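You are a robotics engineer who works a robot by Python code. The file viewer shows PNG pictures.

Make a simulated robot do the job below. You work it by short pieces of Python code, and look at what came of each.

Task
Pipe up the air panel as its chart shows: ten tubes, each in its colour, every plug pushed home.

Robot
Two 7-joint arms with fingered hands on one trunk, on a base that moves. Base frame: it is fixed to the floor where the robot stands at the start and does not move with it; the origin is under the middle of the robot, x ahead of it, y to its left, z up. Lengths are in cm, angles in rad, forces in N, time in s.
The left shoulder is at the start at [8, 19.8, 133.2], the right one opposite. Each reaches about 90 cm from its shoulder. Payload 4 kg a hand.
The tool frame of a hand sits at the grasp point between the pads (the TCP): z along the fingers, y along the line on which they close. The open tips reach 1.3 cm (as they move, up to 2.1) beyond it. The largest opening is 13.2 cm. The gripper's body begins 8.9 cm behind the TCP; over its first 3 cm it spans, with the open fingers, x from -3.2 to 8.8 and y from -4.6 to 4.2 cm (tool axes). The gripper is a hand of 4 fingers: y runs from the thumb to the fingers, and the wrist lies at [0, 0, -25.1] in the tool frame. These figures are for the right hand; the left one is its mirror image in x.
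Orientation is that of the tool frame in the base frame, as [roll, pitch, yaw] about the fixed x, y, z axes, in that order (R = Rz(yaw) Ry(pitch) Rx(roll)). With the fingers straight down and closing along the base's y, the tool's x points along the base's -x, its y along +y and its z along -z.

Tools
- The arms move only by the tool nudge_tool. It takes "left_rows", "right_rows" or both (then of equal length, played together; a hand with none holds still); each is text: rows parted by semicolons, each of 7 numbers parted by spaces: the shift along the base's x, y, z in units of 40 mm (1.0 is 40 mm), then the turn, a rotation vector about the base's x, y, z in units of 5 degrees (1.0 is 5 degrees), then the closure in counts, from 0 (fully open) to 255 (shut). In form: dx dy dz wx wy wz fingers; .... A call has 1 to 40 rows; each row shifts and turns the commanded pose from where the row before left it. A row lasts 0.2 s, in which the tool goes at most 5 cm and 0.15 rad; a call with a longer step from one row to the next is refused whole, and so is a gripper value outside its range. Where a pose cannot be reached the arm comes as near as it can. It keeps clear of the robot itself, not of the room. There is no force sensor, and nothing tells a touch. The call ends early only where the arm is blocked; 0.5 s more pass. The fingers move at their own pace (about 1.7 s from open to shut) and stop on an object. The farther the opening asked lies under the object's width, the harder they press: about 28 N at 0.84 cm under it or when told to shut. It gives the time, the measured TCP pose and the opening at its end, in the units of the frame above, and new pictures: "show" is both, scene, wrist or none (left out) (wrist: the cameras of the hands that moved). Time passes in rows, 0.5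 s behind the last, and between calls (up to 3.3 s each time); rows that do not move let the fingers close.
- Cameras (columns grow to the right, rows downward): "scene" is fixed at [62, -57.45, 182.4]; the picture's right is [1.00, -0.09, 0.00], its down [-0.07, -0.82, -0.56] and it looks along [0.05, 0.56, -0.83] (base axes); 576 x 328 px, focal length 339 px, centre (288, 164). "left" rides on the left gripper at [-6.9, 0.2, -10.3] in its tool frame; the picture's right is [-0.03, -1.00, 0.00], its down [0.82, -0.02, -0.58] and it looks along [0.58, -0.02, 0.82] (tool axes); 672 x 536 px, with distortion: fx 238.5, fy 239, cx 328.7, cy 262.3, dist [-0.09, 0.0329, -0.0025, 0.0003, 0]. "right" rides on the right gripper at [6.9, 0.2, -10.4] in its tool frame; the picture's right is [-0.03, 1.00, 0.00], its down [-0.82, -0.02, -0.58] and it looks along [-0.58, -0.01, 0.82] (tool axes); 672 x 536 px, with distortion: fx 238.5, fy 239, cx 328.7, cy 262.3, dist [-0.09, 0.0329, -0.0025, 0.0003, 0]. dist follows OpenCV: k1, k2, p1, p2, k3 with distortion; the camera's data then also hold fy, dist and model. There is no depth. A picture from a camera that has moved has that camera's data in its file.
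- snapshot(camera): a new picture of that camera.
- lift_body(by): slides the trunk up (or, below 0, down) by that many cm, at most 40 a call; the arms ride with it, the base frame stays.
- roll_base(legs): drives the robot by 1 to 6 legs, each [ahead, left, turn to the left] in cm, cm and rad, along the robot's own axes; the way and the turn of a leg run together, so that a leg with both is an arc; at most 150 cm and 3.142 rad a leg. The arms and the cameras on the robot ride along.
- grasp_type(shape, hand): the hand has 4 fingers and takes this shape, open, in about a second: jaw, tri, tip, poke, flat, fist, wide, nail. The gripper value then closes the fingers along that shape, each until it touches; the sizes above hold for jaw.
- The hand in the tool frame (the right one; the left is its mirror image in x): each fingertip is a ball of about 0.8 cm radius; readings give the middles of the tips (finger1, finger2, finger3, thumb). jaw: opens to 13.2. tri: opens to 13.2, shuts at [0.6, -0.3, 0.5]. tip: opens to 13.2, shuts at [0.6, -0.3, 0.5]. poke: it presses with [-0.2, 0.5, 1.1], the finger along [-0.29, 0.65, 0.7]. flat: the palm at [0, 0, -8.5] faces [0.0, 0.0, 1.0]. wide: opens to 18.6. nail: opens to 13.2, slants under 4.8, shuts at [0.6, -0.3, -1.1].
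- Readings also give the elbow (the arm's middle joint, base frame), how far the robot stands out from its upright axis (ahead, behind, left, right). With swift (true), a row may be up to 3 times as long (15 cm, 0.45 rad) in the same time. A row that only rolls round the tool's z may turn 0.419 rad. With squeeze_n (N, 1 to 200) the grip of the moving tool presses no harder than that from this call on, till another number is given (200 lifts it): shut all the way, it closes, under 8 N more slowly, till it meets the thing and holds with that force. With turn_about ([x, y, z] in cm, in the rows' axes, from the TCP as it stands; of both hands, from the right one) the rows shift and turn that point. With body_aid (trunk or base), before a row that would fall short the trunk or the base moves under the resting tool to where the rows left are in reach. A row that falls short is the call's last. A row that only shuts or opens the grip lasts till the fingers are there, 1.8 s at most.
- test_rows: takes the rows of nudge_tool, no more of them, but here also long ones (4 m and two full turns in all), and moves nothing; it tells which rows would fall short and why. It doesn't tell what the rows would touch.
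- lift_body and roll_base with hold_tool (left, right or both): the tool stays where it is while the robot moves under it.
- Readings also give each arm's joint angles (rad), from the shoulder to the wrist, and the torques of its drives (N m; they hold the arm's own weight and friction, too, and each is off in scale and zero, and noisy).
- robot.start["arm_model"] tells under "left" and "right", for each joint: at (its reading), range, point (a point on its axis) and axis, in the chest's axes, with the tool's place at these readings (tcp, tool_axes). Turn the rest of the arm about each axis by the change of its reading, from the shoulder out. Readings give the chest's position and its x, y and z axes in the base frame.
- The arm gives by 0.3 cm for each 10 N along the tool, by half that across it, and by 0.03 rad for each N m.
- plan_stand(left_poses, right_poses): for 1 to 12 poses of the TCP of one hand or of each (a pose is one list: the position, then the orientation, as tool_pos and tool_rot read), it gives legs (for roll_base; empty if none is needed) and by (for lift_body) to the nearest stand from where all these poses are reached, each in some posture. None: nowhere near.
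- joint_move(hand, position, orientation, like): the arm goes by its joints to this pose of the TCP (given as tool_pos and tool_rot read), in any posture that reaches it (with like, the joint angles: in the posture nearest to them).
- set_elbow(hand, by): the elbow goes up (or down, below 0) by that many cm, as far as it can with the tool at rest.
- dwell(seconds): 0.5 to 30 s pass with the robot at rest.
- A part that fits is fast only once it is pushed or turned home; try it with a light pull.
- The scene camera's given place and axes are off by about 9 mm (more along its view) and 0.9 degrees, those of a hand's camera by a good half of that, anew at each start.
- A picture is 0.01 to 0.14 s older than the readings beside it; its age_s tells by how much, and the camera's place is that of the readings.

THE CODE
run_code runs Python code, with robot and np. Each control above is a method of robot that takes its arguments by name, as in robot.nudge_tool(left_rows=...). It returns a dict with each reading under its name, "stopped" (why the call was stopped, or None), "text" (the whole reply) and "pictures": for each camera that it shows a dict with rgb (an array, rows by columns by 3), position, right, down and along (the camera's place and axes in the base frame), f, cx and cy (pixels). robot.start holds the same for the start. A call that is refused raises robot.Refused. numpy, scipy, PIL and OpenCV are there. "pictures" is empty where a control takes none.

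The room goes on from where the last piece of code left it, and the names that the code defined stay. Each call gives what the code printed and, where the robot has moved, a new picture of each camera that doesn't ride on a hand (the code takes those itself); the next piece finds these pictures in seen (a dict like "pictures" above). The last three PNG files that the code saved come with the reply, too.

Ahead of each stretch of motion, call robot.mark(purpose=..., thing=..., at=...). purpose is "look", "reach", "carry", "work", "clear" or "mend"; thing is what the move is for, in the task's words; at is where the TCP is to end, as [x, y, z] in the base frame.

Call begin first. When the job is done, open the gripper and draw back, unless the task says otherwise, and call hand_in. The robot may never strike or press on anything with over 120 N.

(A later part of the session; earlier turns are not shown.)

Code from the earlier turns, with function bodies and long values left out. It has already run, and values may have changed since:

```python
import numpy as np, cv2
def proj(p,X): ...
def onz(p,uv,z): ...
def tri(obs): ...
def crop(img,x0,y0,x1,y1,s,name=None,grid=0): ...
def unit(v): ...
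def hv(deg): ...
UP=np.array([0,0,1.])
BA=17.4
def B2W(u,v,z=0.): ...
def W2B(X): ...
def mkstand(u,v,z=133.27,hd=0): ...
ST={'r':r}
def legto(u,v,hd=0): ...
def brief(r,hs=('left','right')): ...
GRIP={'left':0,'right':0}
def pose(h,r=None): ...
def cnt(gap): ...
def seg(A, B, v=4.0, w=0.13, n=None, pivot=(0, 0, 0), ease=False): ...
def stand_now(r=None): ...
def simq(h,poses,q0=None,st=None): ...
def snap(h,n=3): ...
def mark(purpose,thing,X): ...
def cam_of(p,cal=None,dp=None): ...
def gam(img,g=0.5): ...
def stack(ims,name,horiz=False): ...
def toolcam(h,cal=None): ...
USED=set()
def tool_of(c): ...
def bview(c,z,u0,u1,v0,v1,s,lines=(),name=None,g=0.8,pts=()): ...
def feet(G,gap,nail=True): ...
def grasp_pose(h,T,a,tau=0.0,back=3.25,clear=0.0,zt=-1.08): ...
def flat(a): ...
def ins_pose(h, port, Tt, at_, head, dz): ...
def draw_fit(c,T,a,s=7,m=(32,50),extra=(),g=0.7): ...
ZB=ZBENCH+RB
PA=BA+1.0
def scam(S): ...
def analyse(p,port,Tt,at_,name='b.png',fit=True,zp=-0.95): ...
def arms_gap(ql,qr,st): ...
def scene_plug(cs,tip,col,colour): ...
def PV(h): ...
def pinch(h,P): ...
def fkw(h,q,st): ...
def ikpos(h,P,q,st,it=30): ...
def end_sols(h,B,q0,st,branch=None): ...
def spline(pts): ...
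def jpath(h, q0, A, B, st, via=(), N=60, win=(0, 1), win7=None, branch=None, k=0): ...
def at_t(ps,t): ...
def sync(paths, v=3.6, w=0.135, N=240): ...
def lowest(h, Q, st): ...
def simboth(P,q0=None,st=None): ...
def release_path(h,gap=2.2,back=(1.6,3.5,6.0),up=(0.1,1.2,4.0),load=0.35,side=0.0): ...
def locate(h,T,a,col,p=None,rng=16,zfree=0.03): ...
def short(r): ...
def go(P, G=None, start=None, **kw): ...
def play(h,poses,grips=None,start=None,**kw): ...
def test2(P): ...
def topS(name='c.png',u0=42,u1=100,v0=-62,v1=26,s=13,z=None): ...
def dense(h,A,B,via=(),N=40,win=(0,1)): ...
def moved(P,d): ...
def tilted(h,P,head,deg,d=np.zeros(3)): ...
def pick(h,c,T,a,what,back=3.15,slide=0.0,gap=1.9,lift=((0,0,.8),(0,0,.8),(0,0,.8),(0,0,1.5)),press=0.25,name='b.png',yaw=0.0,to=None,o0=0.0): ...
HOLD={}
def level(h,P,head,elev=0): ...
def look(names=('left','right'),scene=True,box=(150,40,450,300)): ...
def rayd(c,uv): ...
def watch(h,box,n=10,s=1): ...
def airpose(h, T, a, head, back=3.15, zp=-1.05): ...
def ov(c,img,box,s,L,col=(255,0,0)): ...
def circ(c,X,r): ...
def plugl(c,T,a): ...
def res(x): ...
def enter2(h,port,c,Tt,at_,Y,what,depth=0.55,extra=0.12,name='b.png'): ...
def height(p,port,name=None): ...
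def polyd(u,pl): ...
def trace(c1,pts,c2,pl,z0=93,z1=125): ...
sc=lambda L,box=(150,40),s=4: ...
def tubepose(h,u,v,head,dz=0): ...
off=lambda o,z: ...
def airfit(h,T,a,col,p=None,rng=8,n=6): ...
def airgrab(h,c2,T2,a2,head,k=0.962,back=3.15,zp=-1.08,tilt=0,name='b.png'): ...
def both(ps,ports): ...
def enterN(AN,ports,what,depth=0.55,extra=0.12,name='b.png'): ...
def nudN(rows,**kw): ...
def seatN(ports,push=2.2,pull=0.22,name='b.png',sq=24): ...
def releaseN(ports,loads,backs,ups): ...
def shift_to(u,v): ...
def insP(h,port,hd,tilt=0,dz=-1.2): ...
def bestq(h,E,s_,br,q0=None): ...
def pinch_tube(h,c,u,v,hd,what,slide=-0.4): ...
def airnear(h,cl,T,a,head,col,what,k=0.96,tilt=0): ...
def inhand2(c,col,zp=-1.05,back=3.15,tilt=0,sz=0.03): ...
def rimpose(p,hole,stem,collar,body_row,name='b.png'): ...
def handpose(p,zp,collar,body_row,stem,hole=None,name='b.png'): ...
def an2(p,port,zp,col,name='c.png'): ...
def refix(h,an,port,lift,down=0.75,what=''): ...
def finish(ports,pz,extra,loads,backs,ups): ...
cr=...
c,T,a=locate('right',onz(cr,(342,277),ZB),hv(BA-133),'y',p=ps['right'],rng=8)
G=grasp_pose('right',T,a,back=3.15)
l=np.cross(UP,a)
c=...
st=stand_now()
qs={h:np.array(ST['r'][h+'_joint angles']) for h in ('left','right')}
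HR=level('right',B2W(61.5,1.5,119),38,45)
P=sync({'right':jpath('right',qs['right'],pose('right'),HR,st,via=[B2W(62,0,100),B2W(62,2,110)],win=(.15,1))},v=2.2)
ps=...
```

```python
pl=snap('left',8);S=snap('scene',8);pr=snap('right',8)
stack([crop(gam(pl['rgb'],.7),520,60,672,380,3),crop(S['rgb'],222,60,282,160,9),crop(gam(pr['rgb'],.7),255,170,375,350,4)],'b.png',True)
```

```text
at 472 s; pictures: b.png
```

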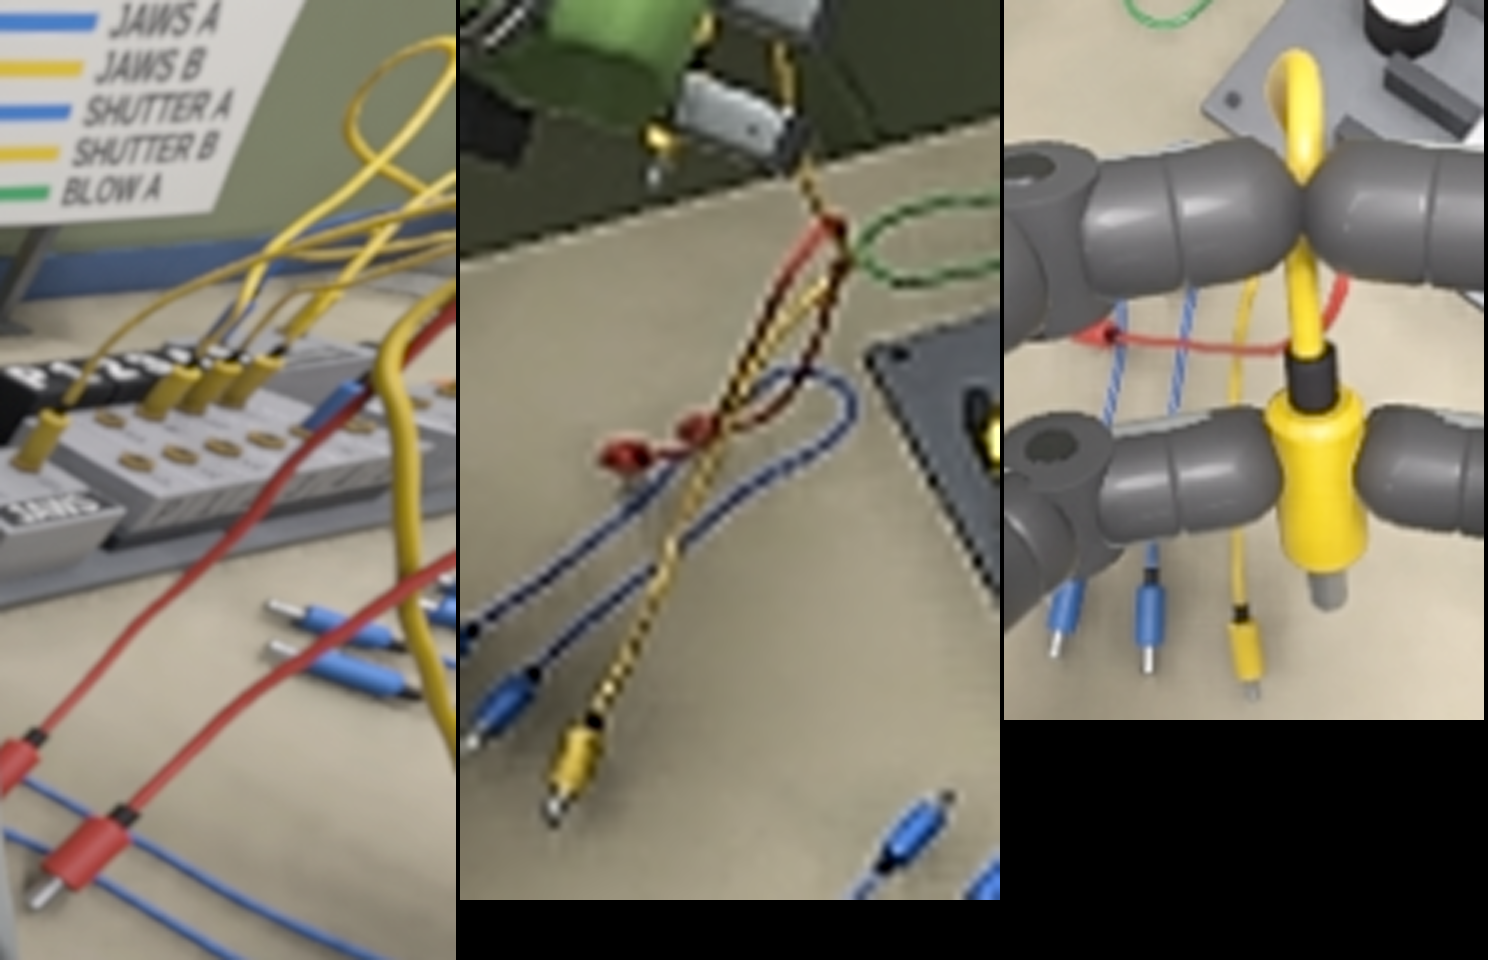

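```python
HR2=level('right',B2W(61.5,1,126),38,34)
ps_=seg(pose('right'),HR2,v=1.6)+[moved(HR2,UP*z) for z in (1.2,2.3,3.3,4.2,5.1,6,6.9,7.8)]
if test2({'right':ps_}):
    play('right',ps_);ps=look(box=(170,20,370,200))
```

```text
['every row is in reach']
right t 474.7 at [ 62.81   2.12 134.59] err [-0.14 -0.01 -0.14] 0.1 deg gap 0.32 q [-0.16  0.04  1.68  1.    1.21 -2.24  2.18]
at 477 s; pictures: scene, b.png, a.png
```

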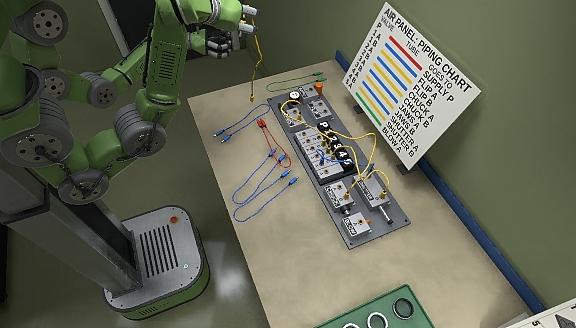

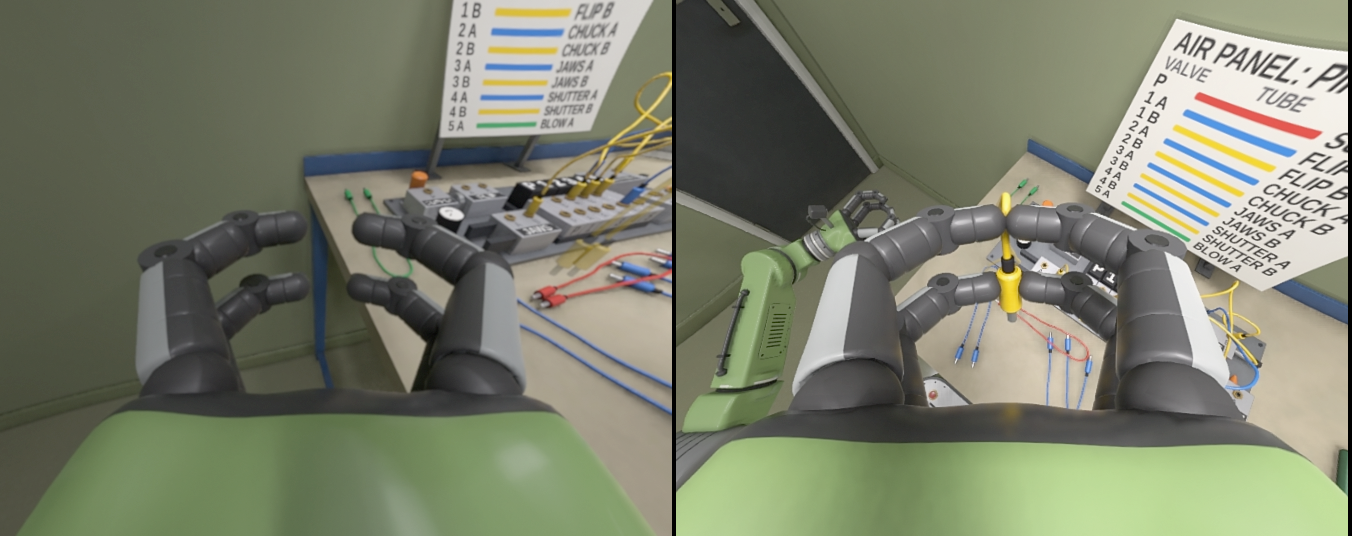

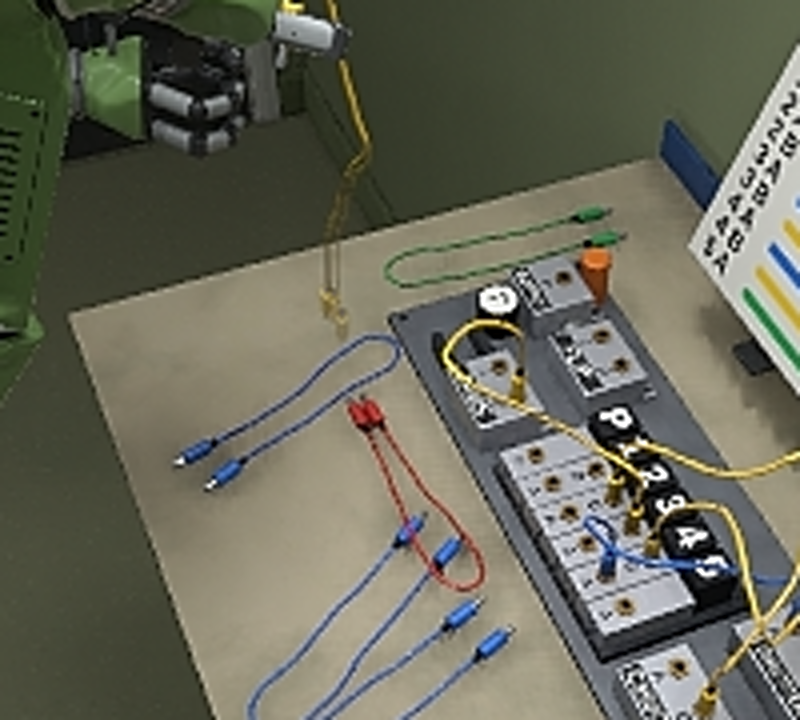

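```python
r=robot.dwell(seconds=4);ST['r']=r
S=snap('scene',14);pl=snap('left',14);cs=scam(S);cl=cam_of(pl)
stack([crop(S['rgb'],240,80,268,112,13,grid=5),crop(gam(pl['rgb'],.7),535,215,625,295,5,grid=10)],'b.png',True)
t=tri([(cs,(253,98)),(cl,(575,260))]);print(W2B(t[0]),t[1])
```

```text
[65.93 12.28 96.97] [array([ 0.2, -0.2]), array([0.7, 0.9])]
at 487 s; pictures: scene, b.png
```

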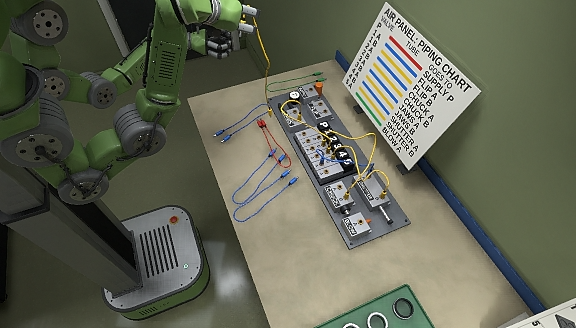

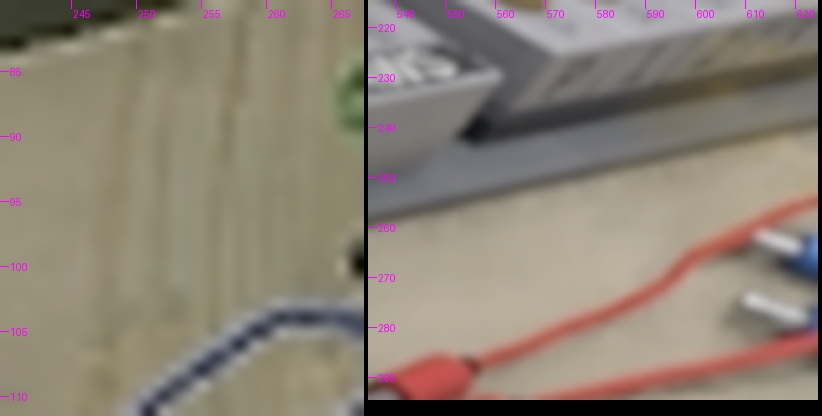

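```python
r=robot.dwell(seconds=28);ST['r']=r
fr=[robot.snapshot(camera='scene')['pictures']['scene'] for i in range(10)]
stack([crop(q['rgb'],240,85,280,135,3) for q in fr],'b.png',True)
```

```text
at 519 s; pictures: scene, b.png
```

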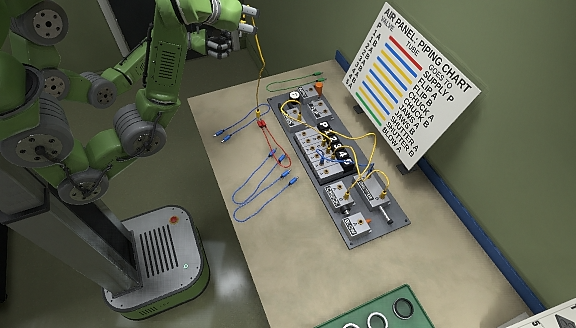

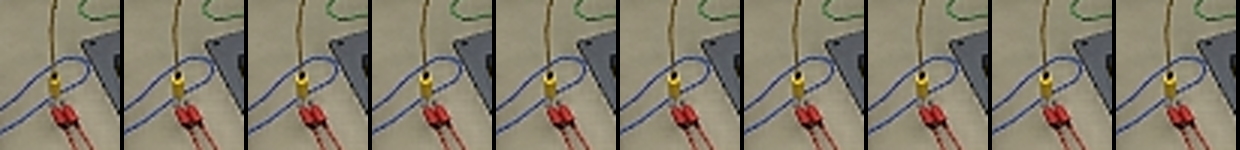

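```python
S=snap('scene',12);pl=snap('left',12);cs=scam(S);cl=cam_of(pl)
def onboth(cs,uv,c2,col,z0=92,z1=102):
    best=[]
    for z in np.arange(z0,z1,.1):
        X=onz(cs,uv,z);u=np.array(proj(c2,X));best.append((z,u))
    return best
for z in (94,96,98): X=onz(cs,(258,113.5),z);print(W2B(X),proj(cl,X))
stack([crop(S['rgb'],248,100,270,126,15,grid=5),crop(gam(pl['rgb'],.7),590,215,672,295,5,grid=10)],'b.png',True)
```

```text
[65.79  7.2  94.  ] [590.01 274.41]
[65.25  5.4  96.  ] [625.17 261.7 ]
[64.71  3.59 98.  ] [670.05 247.03]
at 519 s; pictures: b.png
```

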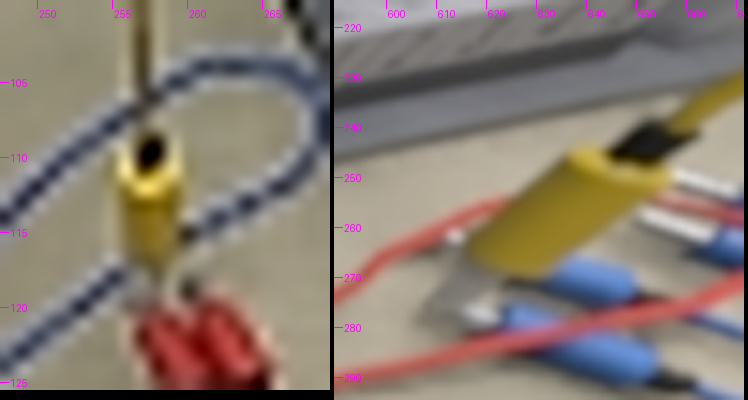

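```python
t1=tri([(cs,(257.6,110.8)),(cl,(647,248))]);t2=tri([(cs,(257.5,118.8)),(cl,(612,275))]);print(W2B(t1[0]),t1[1],W2B(t2[0]),t2[1],W2B(unit(t2[0]-t1[0])),np.linalg.norm(t2[0]-t1[0]))
T=t1[0]-UP*3.8;a=-UP;hdL=-50
G=tilted('left',airpose('left',T,a,hdL),BA+hdL,-6);SO=moved(G,-hv(BA+hdL)*4)
st=stand_now();qs={h:np.array(ST['r'][h+'_joint angles']) for h in ('left','right')}
P=sync({'left':dense('left',pose('left'),SO,via=[B2W(62,22,99.5)])},v=3.2);P['right']=[pose('right')]*len(P['left']);simboth(P);del P['right']
if test2({'left':P['left']+[G]}):
    mark('reach','dangling second plug of the yellow tube',G[0]);go(P,{'left':cnt(2.6)})
    cl,T,a,pl=airfit('left',T,a,'y',n=12,rng=12);o=np.array(cl['position']);M=T-a*2.5;print(W2B(T),W2B(a))
    S=snap('scene',12);ims=[]
    for k in (1.0,.97,.94):
        Tk=o+(M-o)*k+a*2.5;print(k,W2B(Tk));ims.append(ov(cs,S['rgb'],(246,100,268,126),12,plugl(cs,Tk,a)))
    stack([draw_fit(cl,T,a,s=5)]+ims,'b.png',True)
```

```text
[65.15  5.07 97.76] [array([ 0.2, -0.1]), array([0.8, 0.6])] [64.96  4.95 93.98] [array([ 0.4, -0.3]), array([1.4, 1.3])] [-0.05 -0.03 -1.  ] 3.7836230129189787
 left 10 err 0.00 end [ 0.08 -0.46  0.89  1.16  1.74 -1.14  0.41] margin [1.28 0.55 0.66 1.13 1.12 1.69 2.43] minJ6 1.11 step 0.07
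    over bench, panel [ 6.8 99. ]
 right 10 err 0.01 end [-0.16  0.05  1.66  1.03  1.22 -2.25  2.19] margin [1.71 1.2  0.   0.99 1.64 0.61 0.82] minJ6 2.25 step 0.02
    over bench, panel [42. 99.]
  arms gap min 23.7 at 0, end 26.5; plugs apart max 47.1
['every row is in reach']
left t 522.2 at [63.65  7.07 98.98] err [ 0.28 -0.12  0.18] 0.2 deg gap 2.4 q [ 0.08 -0.44  0.88  1.18  1.73 -1.15  0.44]
[65.96  4.46 93.68] [-0.05  0.02 -1.  ]
1.0 [65.96  4.46 93.68]
0.97 [65.69  4.79 94.01]
0.94 [65.42  5.11 94.34]
at 523 s; pictures: scene, b.png
```

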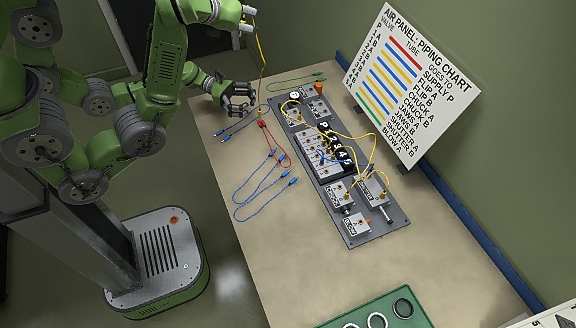

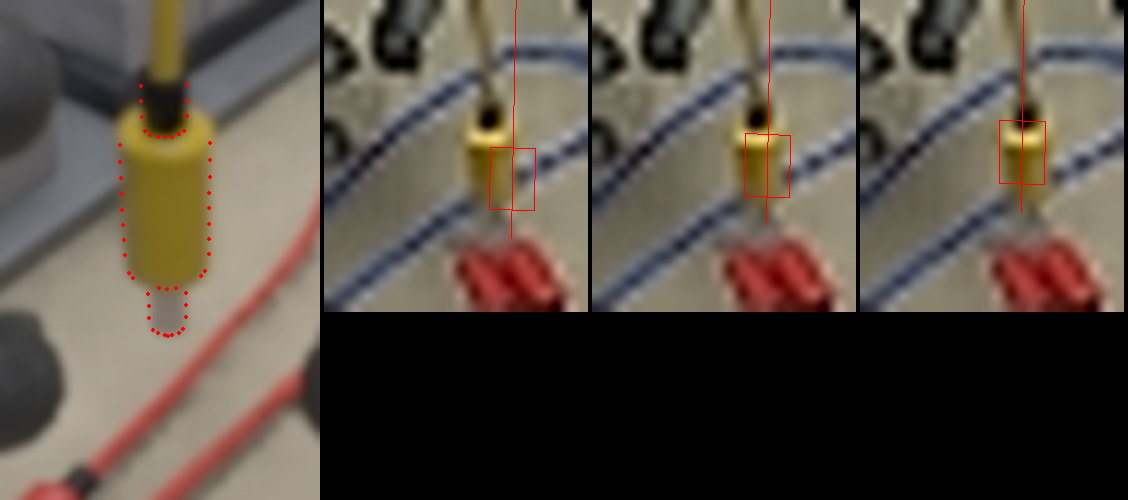

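```python
c2,T2,a2=airnear('left',cl,T,a,hdL,'y','dangling second plug of the yellow tube',k=0.958,tilt=6)
def airgrab(h,c2,T2,a2,head,col,k=0.962,back=3.15,zp=-1.08,tilt=0,name='b.png'):
    o2=np.array(c2['position']);M2=T2-a2*2.5;a3=unit(a2-UP);T3=o2+(M2-o2)*k+a3*2.5
    G=airpose(h,T3,a3,head,back=back,zp=zp)
    if tilt: G=tilted(h,G,BA+head,-tilt)
    A_=tool_of(c2);ps_=seg(A_,G,v=1.0);n=len(ps_);ps_+=[G]*4
    play(h,ps_,[GRIP[h]]*(n+1)+[255]*3,start=A_,squeeze_n=5);print(ST['r'][h+'_fingertips'])
    p=snap(h,3);c=cam_of(p);Tt,at_,rr=inhand2(c,col,zp=-1.05,tilt=tilt);print(Tt,at_,rr);X,R=tool_of(c)
    stack([draw_fit(c,X+R@Tt,R@at_,s=5,m=(45,60)),crop(gam(p['rgb'],.7),270,190,405,345,3)],name,True);HOLD[h]=(Tt,at_);return p
p=airgrab('left',c2,T2,a2,hdL,'y',k=0.962,tilt=6)
```

```text
['every row is in reach']
left t 523.5 at [65.37  5.37 98.78] err [-0.04  0.07 -0.16] 0.1 deg gap 2.4 q [ 0.03 -0.39  0.87  1.13  1.67 -1.09  0.46]
axis [-0.06  0.01 -1.  ] size [65.27  4.77 94.22] first [65.65  4.9  94.14] k for first 0.965
left t 526.7 at [66.45  3.74 98.57] err [ 0.13  0.02 -0.4 ] 0.2 deg gap 0.01 q [-0.02 -0.34  0.86  1.1   1.65 -1.03  0.44]
[[-1.82, 0.48, -0.91], [1.85, 1.17, -1.13], [1.85, -1.23, -1.16], [-1.84, -0.66, -1.05]]
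[ 5.03 -0.05 -0.67] [ 0.99 -0.01  0.12] [-0.25  0.12 -0.31  0.06 -0.12  0.14]
at 527 s; pictures: scene, b.png
```

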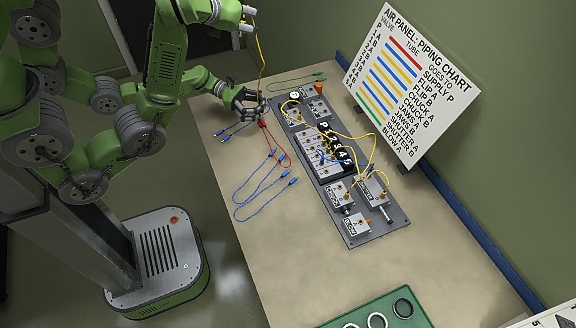

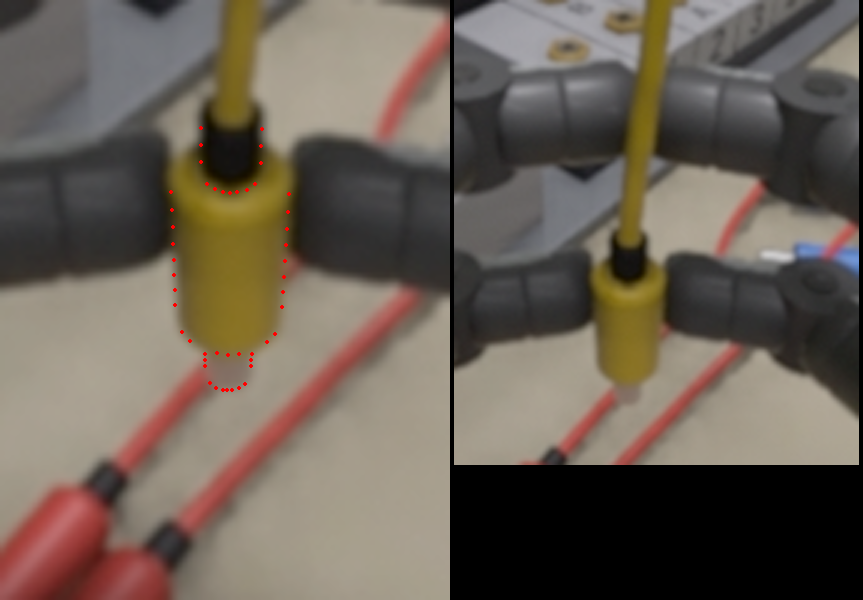

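```python
pr=snap('right',3);c=cam_of(pr);Tr,ar,rr=inhand2(c,'y',zp=-0.8,tilt=2);print('right',Tr,ar);X,R=tool_of(c);draw_fit(c,X+R@Tr,R@ar,s=5,m=(40,50)).save('c.png');HOLD['right']=(Tr,ar)
OFF={'left':B2W(.22,.15),'right':B2W(-.08,.08)}
def rayin(h,port,hd,up=0.7):
    # pose with the held plug's tip on the camera's line of sight to the port, `up` above it
    E=moved(ins_pose(h,port,*HOLD[h],PA+hd,0),OFF[h]);dr=unit(E[1]@(HOLD[h][0]-toolcam(h)['position']));dr/=abs(dr[2]);return moved(E,-dr*up),dr
def lane(h,E,dr,back,rise=1.0):
    f=flat(E[1][:,2]);p=pinch(h,E);return moved(E,-f*back+UP*rise),[p-f*back*.6+UP*rise,p-f*3.2+UP*rise*.95,p-dr*.6]
def ease(P):
    for h in P: P[h].insert(-1,(0.35*P[h][-2][0]+0.65*P[h][-1][0],P[h][-1][1]))
    return P
st=stand_now();qs={h:np.array(ST['r'][h+'_joint angles']) for h in ('left','right')};sB=mkstand(15,4);sh=shift_to(15,4)
EF,drF=rayin('left','FB',-42);NF,vF=lane('left',EF,drF,20,1.2)
EB,drB=rayin('right','B1',-28);NB,vB=lane('right',EB,drB,19,1.5)
print(W2B(pinch('left',NF)),W2B(pinch('right',NB)))
HR3=level('right',B2W(60,3,124),25,22)
P1=sync({'left':dense('left',pose('left'),moved(NF,-sh)),'right':jpath('right',qs['right'],pose('right'),HR3,st)},v=3);q1=simboth(P1);test2(P1)
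P2=sync({'left':dense('left',NF,EF,via=vF),'right':jpath('right',q1['right'],moved(HR3,sh),NB,sB,via=[B2W(66,1,112)],branch=1,win=(0,.9))},v=2.2,w=.11);q2=simboth(P2,q1,sB)
print(simq('right',P2['right'],q1['right'],sB)[0])
P3=sync({'right':dense('right',NB,EB,via=vB)},v=2);simboth(P3,{'right':q2['right'],'left':q1['left']},sB)
```

```text
right [-4.79  0.15 -0.81] [-1.    0.05 -0.  ]
[74.02 14.29 98.11] [64.1  -0.49 98.15]
 left 4 err 0.00 end [ 0.16 -0.45  0.89  1.19  1.65 -1.06  0.45] margin [1.7  0.7  0.77 1.09 1.21 1.8  2.55] minJ6 1.03 step 0.05
    over bench, panel [ 7.2 99. ]
 right 4 err 0.00 end [-0.36 -0.39  1.31  1.69  0.58 -1.71  2.06] margin [1.51 0.76 0.05 0.87 1.81 0.76 0.84] minJ6 1.71 step 0.23
    over bench, panel [35. 99.]
  arms gap min 18.3 at 3, end 18.3; plugs apart max 34.8
['every row is in reach']
 left 16 err 0.02 end [-0.14  0.26  0.53  0.7   1.65 -0.66  0.19] margin [1.71 0.73 0.78 0.67 1.21 1.83 2.56] minJ6 0.66 step 0.08
    over bench, panel [6.8 1.8]
 right 16 err 35.56 end [-0.8   0.1  -0.45  2.28 -0.85 -1.43  3.  ] margin [1.07 0.5  0.   0.   1.59 1.35 0.  ] minJ6 0.19 step 1.25
    over bench, panel [11.5 99. ]
  arms gap min 4.7 at 15, end 4.7; plugs apart max 27.2
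[[-0.31 -0.45  1.18  1.81  0.62 -1.51  1.91]
 [-0.26 -0.51  1.04  1.91  0.66 -1.29  1.75]
 [-0.23 -0.56  0.89  1.99  0.68 -1.04  1.58]
 [-0.24 -0.58  0.74  2.04  0.67 -0.77  1.43]
 [-0.28 -0.6   0.62  2.05  0.6  -0.49  1.32]
 [-0.35 -0.65  0.59  1.98  0.32 -0.2   1.42]
 [-0.44 -0.29 -0.1   2.29 -0.93 -0.19  2.62]
 [-0.53 -0.38  0.09  2.18 -1.27 -0.37  3.  ]
 [-0.63 -0.02 -0.45  2.46 -1.22 -0.62  3.  ]
 [-0.71  0.33 -0.45  2.57 -1.19 -0.83  3.  ]
 [-0.79  0.44 -0.45  2.57 -1.12 -1.05  3.  ]
 [-0.75 -0.   -0.45  2.38 -1.04 -1.07  3.  ]
 [-0.78  0.04 -0.45  2.36 -0.97 -1.22  3.  ]
 [-0.79  0.09 -0.45  2.34 -0.89 -1.35  3.  ]
 [-0.8   0.11 -0.45  2.32 -0.84 -1.44  3.  ]
 [-0.8   0.1  -0.45  2.28 -0.85 -1.43  3.  ]]
 right 10 err 7.24 end [-0.38  0.36 -0.45  1.86 -0.97 -0.96  3.  ] margin [1.12 1.27 0.   0.32 1.89 1.48 0.  ] minJ6 0.96 step 0.06
    over bench, panel [7.8 3.2]
  arms gap min 6.7 at 0, end 9.7
at 527 s; pictures: scene, c.png
```

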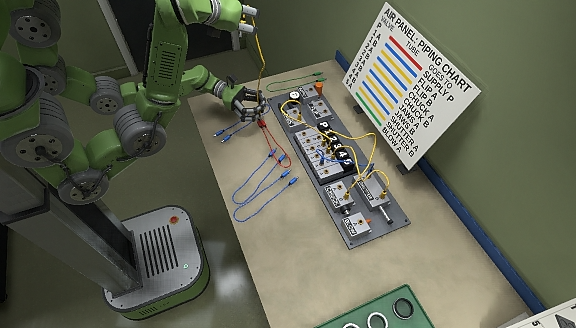

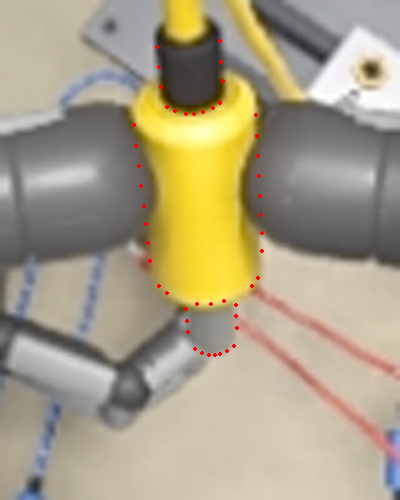

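```python
print(bestq('right',moved(EB,-UP*2),st,1))
LW=moved(NF,-sh+B2W(1,3,1))
for (u,v,z,hd,el) in ((65,-3,104,32,4),(65,-2,103,36,0),(65,-3,102,30,-3)):
    M_=level('right',B2W(u,v,z),hd,el);a1=jpath('right',qs['right'],pose('right'),M_,st,via=[B2W(63,0,118)]);qm=simq('right',a1,qs['right'])[0][-1]
    a2=jpath('right',qm,M_,NB,st,branch=1);a3=dense('right',NB,EB,via=vB)
    Pa=sync({'right':a1,'left':dense('left',pose('left'),LW)},v=3.2);Pb=sync({'right':a2},w=.10);Pc=sync({'right':a3},v=1.8)
    P={'right':Pa['right']+Pb['right']+Pc['right']};P['left']=Pa['left']+[LW]*(len(Pb['right'])+len(Pc['right']));print(len(Pa['right']),len(Pb['right']),len(Pc['right']),qm);simboth(P);test2(P)
```

```text
[-0.37, 0.36, 0.36, 0.61, 1.09, 1.03, 0.09]
10 11 11 [-0.01 -0.48  0.73  1.59  1.24 -0.73  0.77]
 right 32 err 0.02 end [-0.37  0.27  0.57  0.51  1.11  1.02  0.06] margin [1.12 0.53 0.06 0.47 1.51 0.74 0.96] minJ6 0.08 step 0.25
    over bench, panel [5.1 0.5]
 left 32 err 0.01 end [ 0.24 -0.4   0.9   1.15  1.69 -1.16  0.49] margin [1.63 0.75 0.76 1.07 1.18 1.7  2.51] minJ6 1.04 step 0.03
    over bench, panel [ 7.1 99. ]
  arms gap min 5.7 at 20, end 7.0; plugs apart max 34.2
['every row is in reach']
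10 12 11 [ 0.01 -0.45  0.69  1.51  1.51 -0.75  0.51]
 right 33 err 0.01 end [-0.37  0.29  0.47  0.63  1.15  1.01  0.02] margin [1.12 0.59 0.06 0.6  1.34 0.73 0.98] minJ6 0.05 step 0.21
    over bench, panel [5.1 0.5]
 left 33 err 0.01 end [ 0.24 -0.4   0.9   1.15  1.69 -1.16  0.49] margin [1.63 0.75 0.76 1.07 1.18 1.7  2.51] minJ6 1.04 step 0.03
    over bench, panel [ 7.1 99. ]
  arms gap min 5.7 at 21, end 7.0; plugs apart max 34.1
['every row is in reach']
10 11 11 [-0.03 -0.46  0.63  1.54  1.58 -0.56  0.33]
 right 32 err 0.01 end [-0.37  0.32  0.38  0.71  1.17  1.01 -0.01] margin [1.12 0.64 0.07 0.68 1.26 0.74 1.  ] minJ6 0.05 step 0.21
    over bench, panel [5.1 0.5]
 left 32 err 0.02 end [ 0.24 -0.4   0.9   1.15  1.69 -1.16  0.49] margin [1.63 0.75 0.76 1.07 1.18 1.7  2.51] minJ6 1.04 step 0.03
    over bench, panel [ 7.1 99. ]
  arms gap min 5.7 at 20, end 7.0; plugs apart max 34.0
['every row is in reach']
at 527 s; pictures: scene
```

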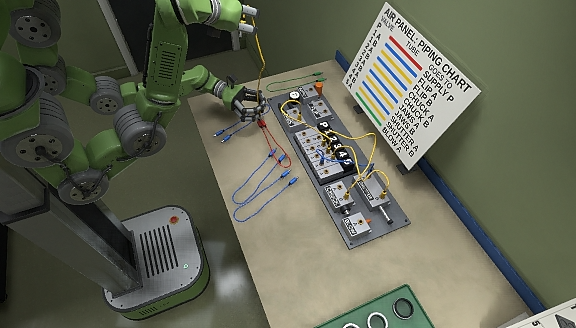

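```python
P={'right':Pa['right']+Pb['right']};P['left']=Pa['left']+[LW]*len(Pb['right'])
mark('carry','yellow tube to 1B',EB[0]);go(P);ps=look(box=(170,40,400,220))
```

```text
right t 531.8 at [ 64.95  -0.91 100.  ] err [-0.    0.11  0.05] 0.3 deg gap 0.3 q [-0.75 -0.22  0.76  1.02  1.14  1.46 -0.37]
left t 531.8 at [ 67.34  15.86 100.95] err [0.15 0.13 0.18] 0.2 deg gap 0.01 q [ 0.24 -0.41  0.95  1.14  1.68 -1.16  0.51]
at 533 s; pictures: scene, b.png, a.png
```

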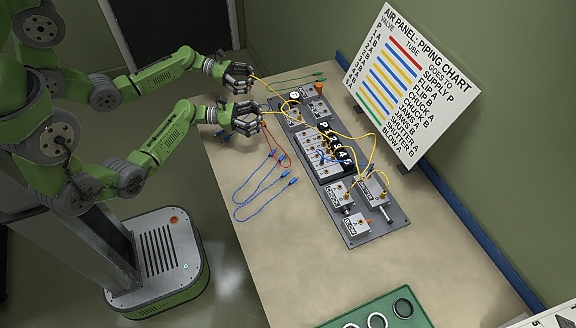

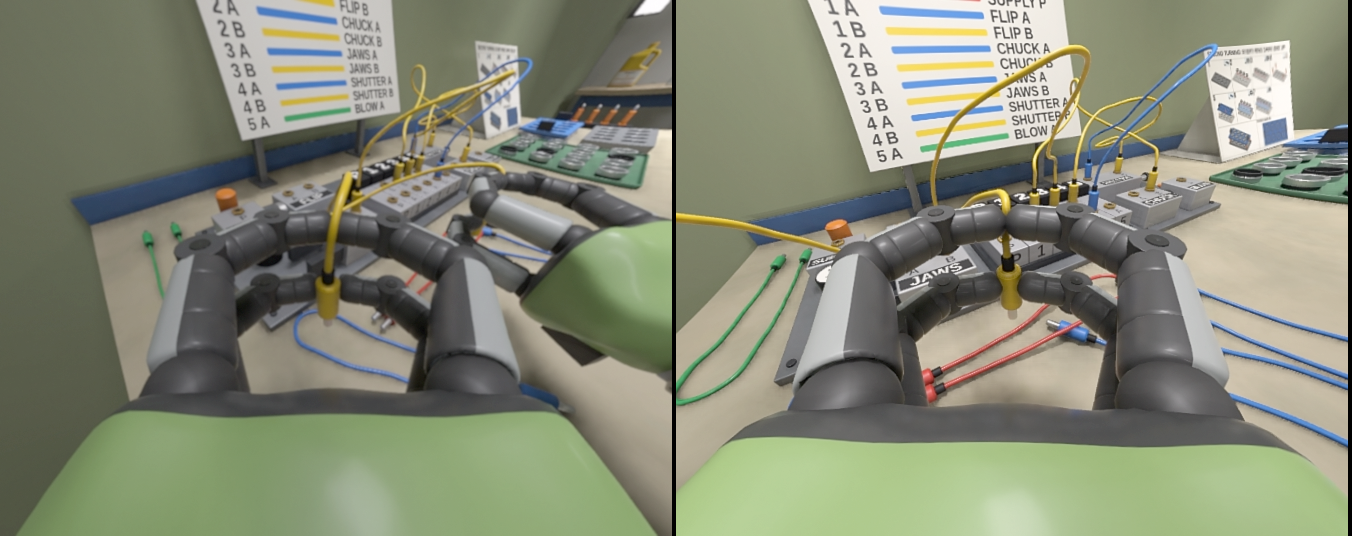

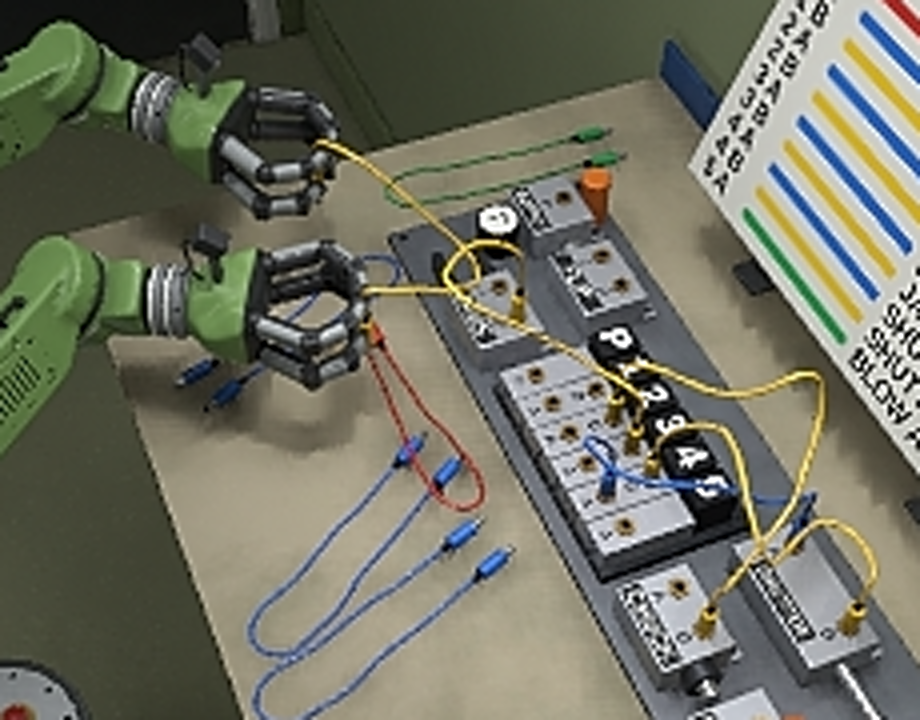

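```python
c=cam_of(ps['right']);Tr,ar,rr=inhand2(c,'y',zp=-0.55,tilt=3);print('right',Tr,ar);X,R=tool_of(c);draw_fit(c,X+R@Tr,R@ar,s=5,m=(40,50)).save('c.png');HOLD['right']=(Tr,ar)
EB,drB=rayin('right','B1',-28);NB,vB=lane('right',EB,drB,19,1.2)
LW2=moved(LW,B2W(3,-4,13))
Pc=sync({'right':dense('right',pose('right'),EB,via=vB)},v=1.7);n=len(Pc['right'])
Pc['left']=(dense('left',pose('left'),LW2,N=5)[1:]+[LW2]*n)[:n+1];Pc['right']=[pose('right')]+Pc['right'];ease(Pc)
simboth(Pc)
if test2(Pc):
    go(Pc);ps=look(box=(170,20,400,220));an=analyse(ps['right'],'B1',*HOLD['right'],name='c.png')
```

```text
right [-4.89  0.15 -0.55] [-1.    0.05  0.  ]
 right 14 err 0.01 end [-0.37  0.28  0.48  0.67  1.18  1.01 -0.02] margin [1.12 0.94 0.9  0.63 1.64 1.41 2.64] minJ6 1.01 step 0.06
    over bench, panel [5.2 0.6]
 left 14 err 0.00 end [ 0.12 -0.39  1.19  1.17  1.42 -1.15  0.9 ] margin [1.65 0.73 0.47 1.12 1.23 1.71 2.11] minJ6 1.14 step 0.08
    over bench, panel [11.7 99. ]
  arms gap min 5.6 at 0, end 10.8; plugs apart max 28.8
['every row is in reach']
right t 537.9 at [81.63 -9.71 98.52] err [-0.02 -0.15 -0.03] 0.1 deg gap 0.3 q [-0.37  0.26  0.49  0.68  1.18  1.01 -0.03]
left t 537.9 at [ 70.14  11.66 113.69] err [-0.06 -0.06 -0.08] 0.2 deg gap 0.01 q [ 0.12 -0.4   1.19  1.19  1.42 -1.15  0.9 ]
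tip in tool [-4.89  0.16 -0.57] axis [-1.    0.06 -0.  ] res [-0.11 -0.13 -0.26  0.16 -0.05  0.02]
 port seen [-0.08 -0.04] 0.94 others [array([-0.04, -0.07])] | tip-port fwd -0.71 left -0.14 up 0.76 | lean fwd -0.4 left -0.1
at 539 s; pictures: scene, b.png, a.png, c.png
```

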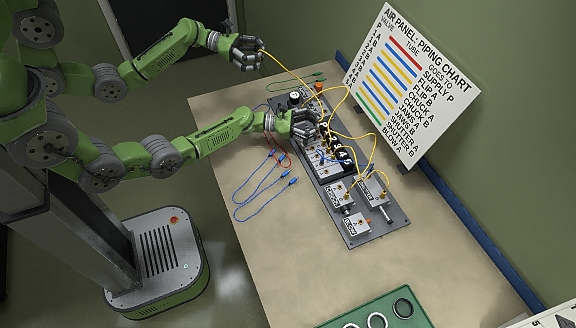

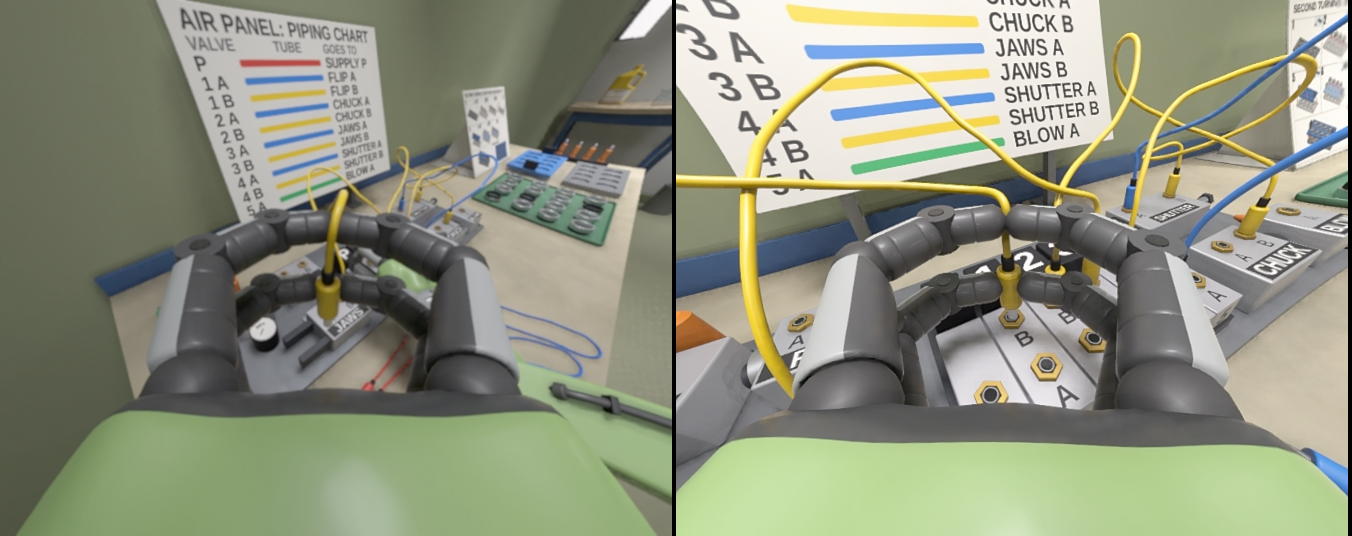

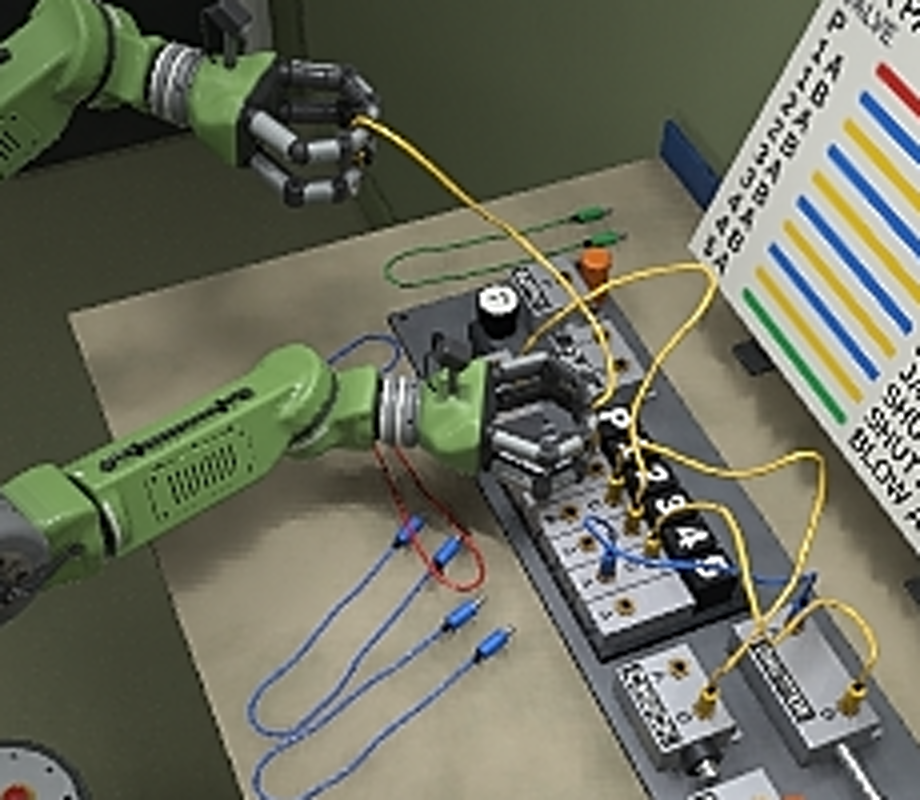

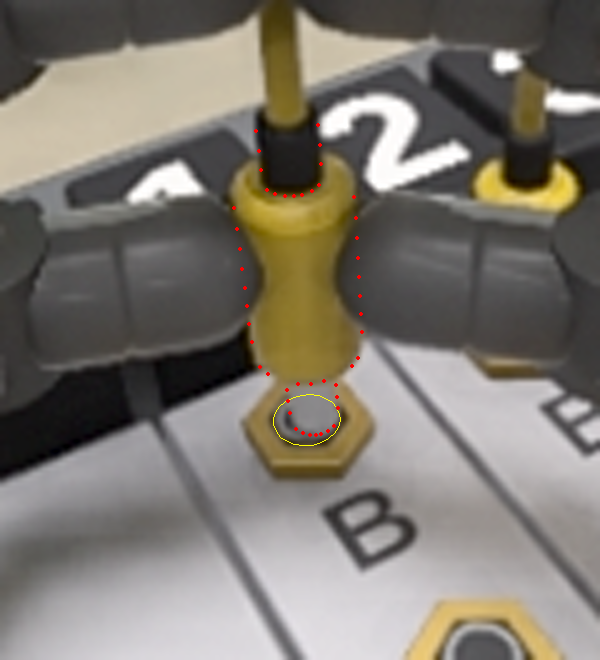

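```python
pe=enterN({'right':an},{'right':'B1'},'yellow plug into 1B',extra=0.08)
```

```text
right t 540.5 at [82.13 -9.79 97.37] err [-0.11  0.15  0.07] 0.1 deg gap 0.3 q [-0.36  0.33  0.41  0.63  1.13  1.01  0.04]
right force [ 1.44  0.15 -3.5 ]  tip-port [ 0.06  0.03 -0.54]
at 541 s; pictures: scene, b.png
```

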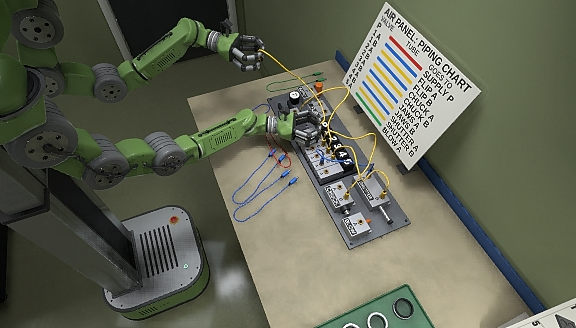

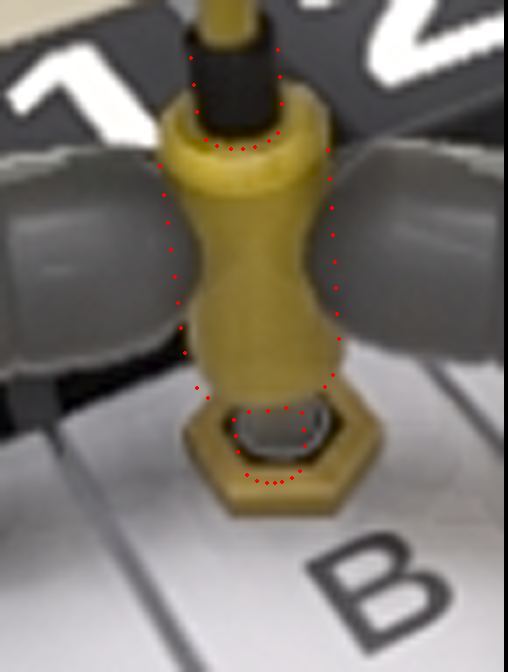

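```python
pz=seatN({'right':'B1'},push=2.3,pull=0.32)
```

```text
right push force [  2.26   3.07 -21.66] went 0.96 give 1.34
right pull force [-3.85  1.41  4.01] rose -0.03
at 543 s; pictures: scene, b.png
```

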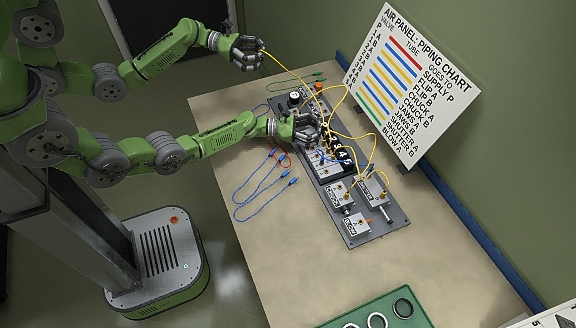

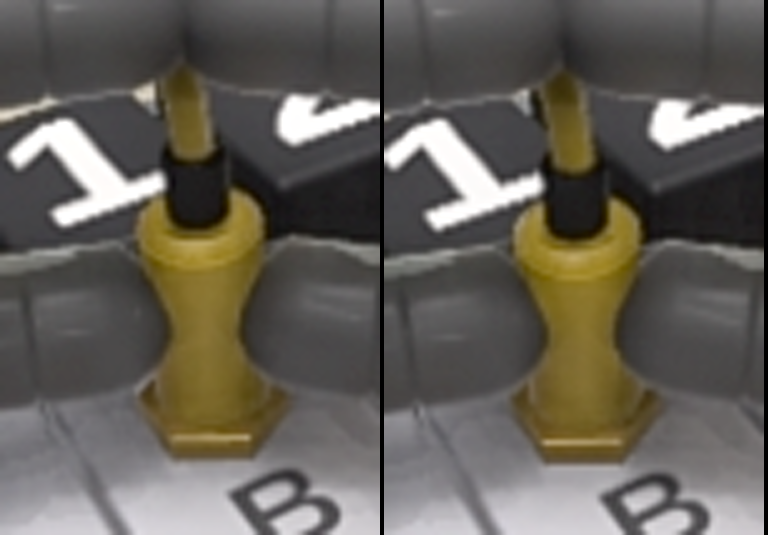

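```python
USED.add('B1')
S_,ps_,gs=release_path('right',gap=2.1,load=0.32,back=(1.6,4,7,10,13),up=(.1,.6,1.4,2,2.5))
RS=level('right',B2W(64,-11,100),-28,3)
ps2=sync({'right':dense('right',ps_[-1],RS,via=[B2W(66.5,-5,99)])},v=3)['right']
P={'right':ps_+ps2};P['left']=[pose('left')]*len(P['right']);simboth(P);del P['left']
if test2(P):
    mark('clear','yellow plug in 1B',RS[0]);play('right',ps_+ps2,gs+[gs[-1]]*len(ps2),start=S_,squeeze_n=5)
    mark('carry','yellow tube to FLIP B',EF[0])
    r=robot.roll_base(legs=[legto(14.5,3.5)],hold_tool='right');brief(r);ps=look(box=(200,20,420,220))
```

```text
right 11 err 0.00 end [-0.52 -0.5   0.91  1.24  1.35  1.21 -0.46] margin [1.24 0.65 0.74 0.56 1.52 1.55 2.54] minJ6 1.01 step 0.11
    over bench, panel [ 3.  -1.6]
 left 11 err 0.00 end [ 0.12 -0.4   1.18  1.18  1.43 -1.15  0.89] margin [1.75 0.75 0.48 1.15 1.43 1.72 2.11] minJ6 1.15 step 0.01
    over bench, panel [20.1 99. ]
  arms gap min 9.0 at 6, end 15.0; plugs apart max 30.5
['every row is in reach']
right t 547.2 at [ 64.96 -11.34 102.04] err [-0.    0.17  0.29] 0.4 deg gap 2.15 q [-0.53 -0.49  0.9   1.25  1.34  1.22 -0.46]
t 550.6 stopped None base [12.85, 7.68, 0.299] chest z 132.97
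left B [ 78.59  10.81 113.77] rot [3.084, 1.456, 2.658] gap 0.01 q [ 0.12 -0.39  1.18  1.18  1.42 -1.14  0.89]
right B [ 64.92 -11.43 102.03] rot [-3.062, -1.521, -0.274] gap 2.15 q [-0.69 -0.73  0.93  1.45  1.25  1.41 -0.5 ]
at 551 s; pictures: scene, b.png, a.png
```

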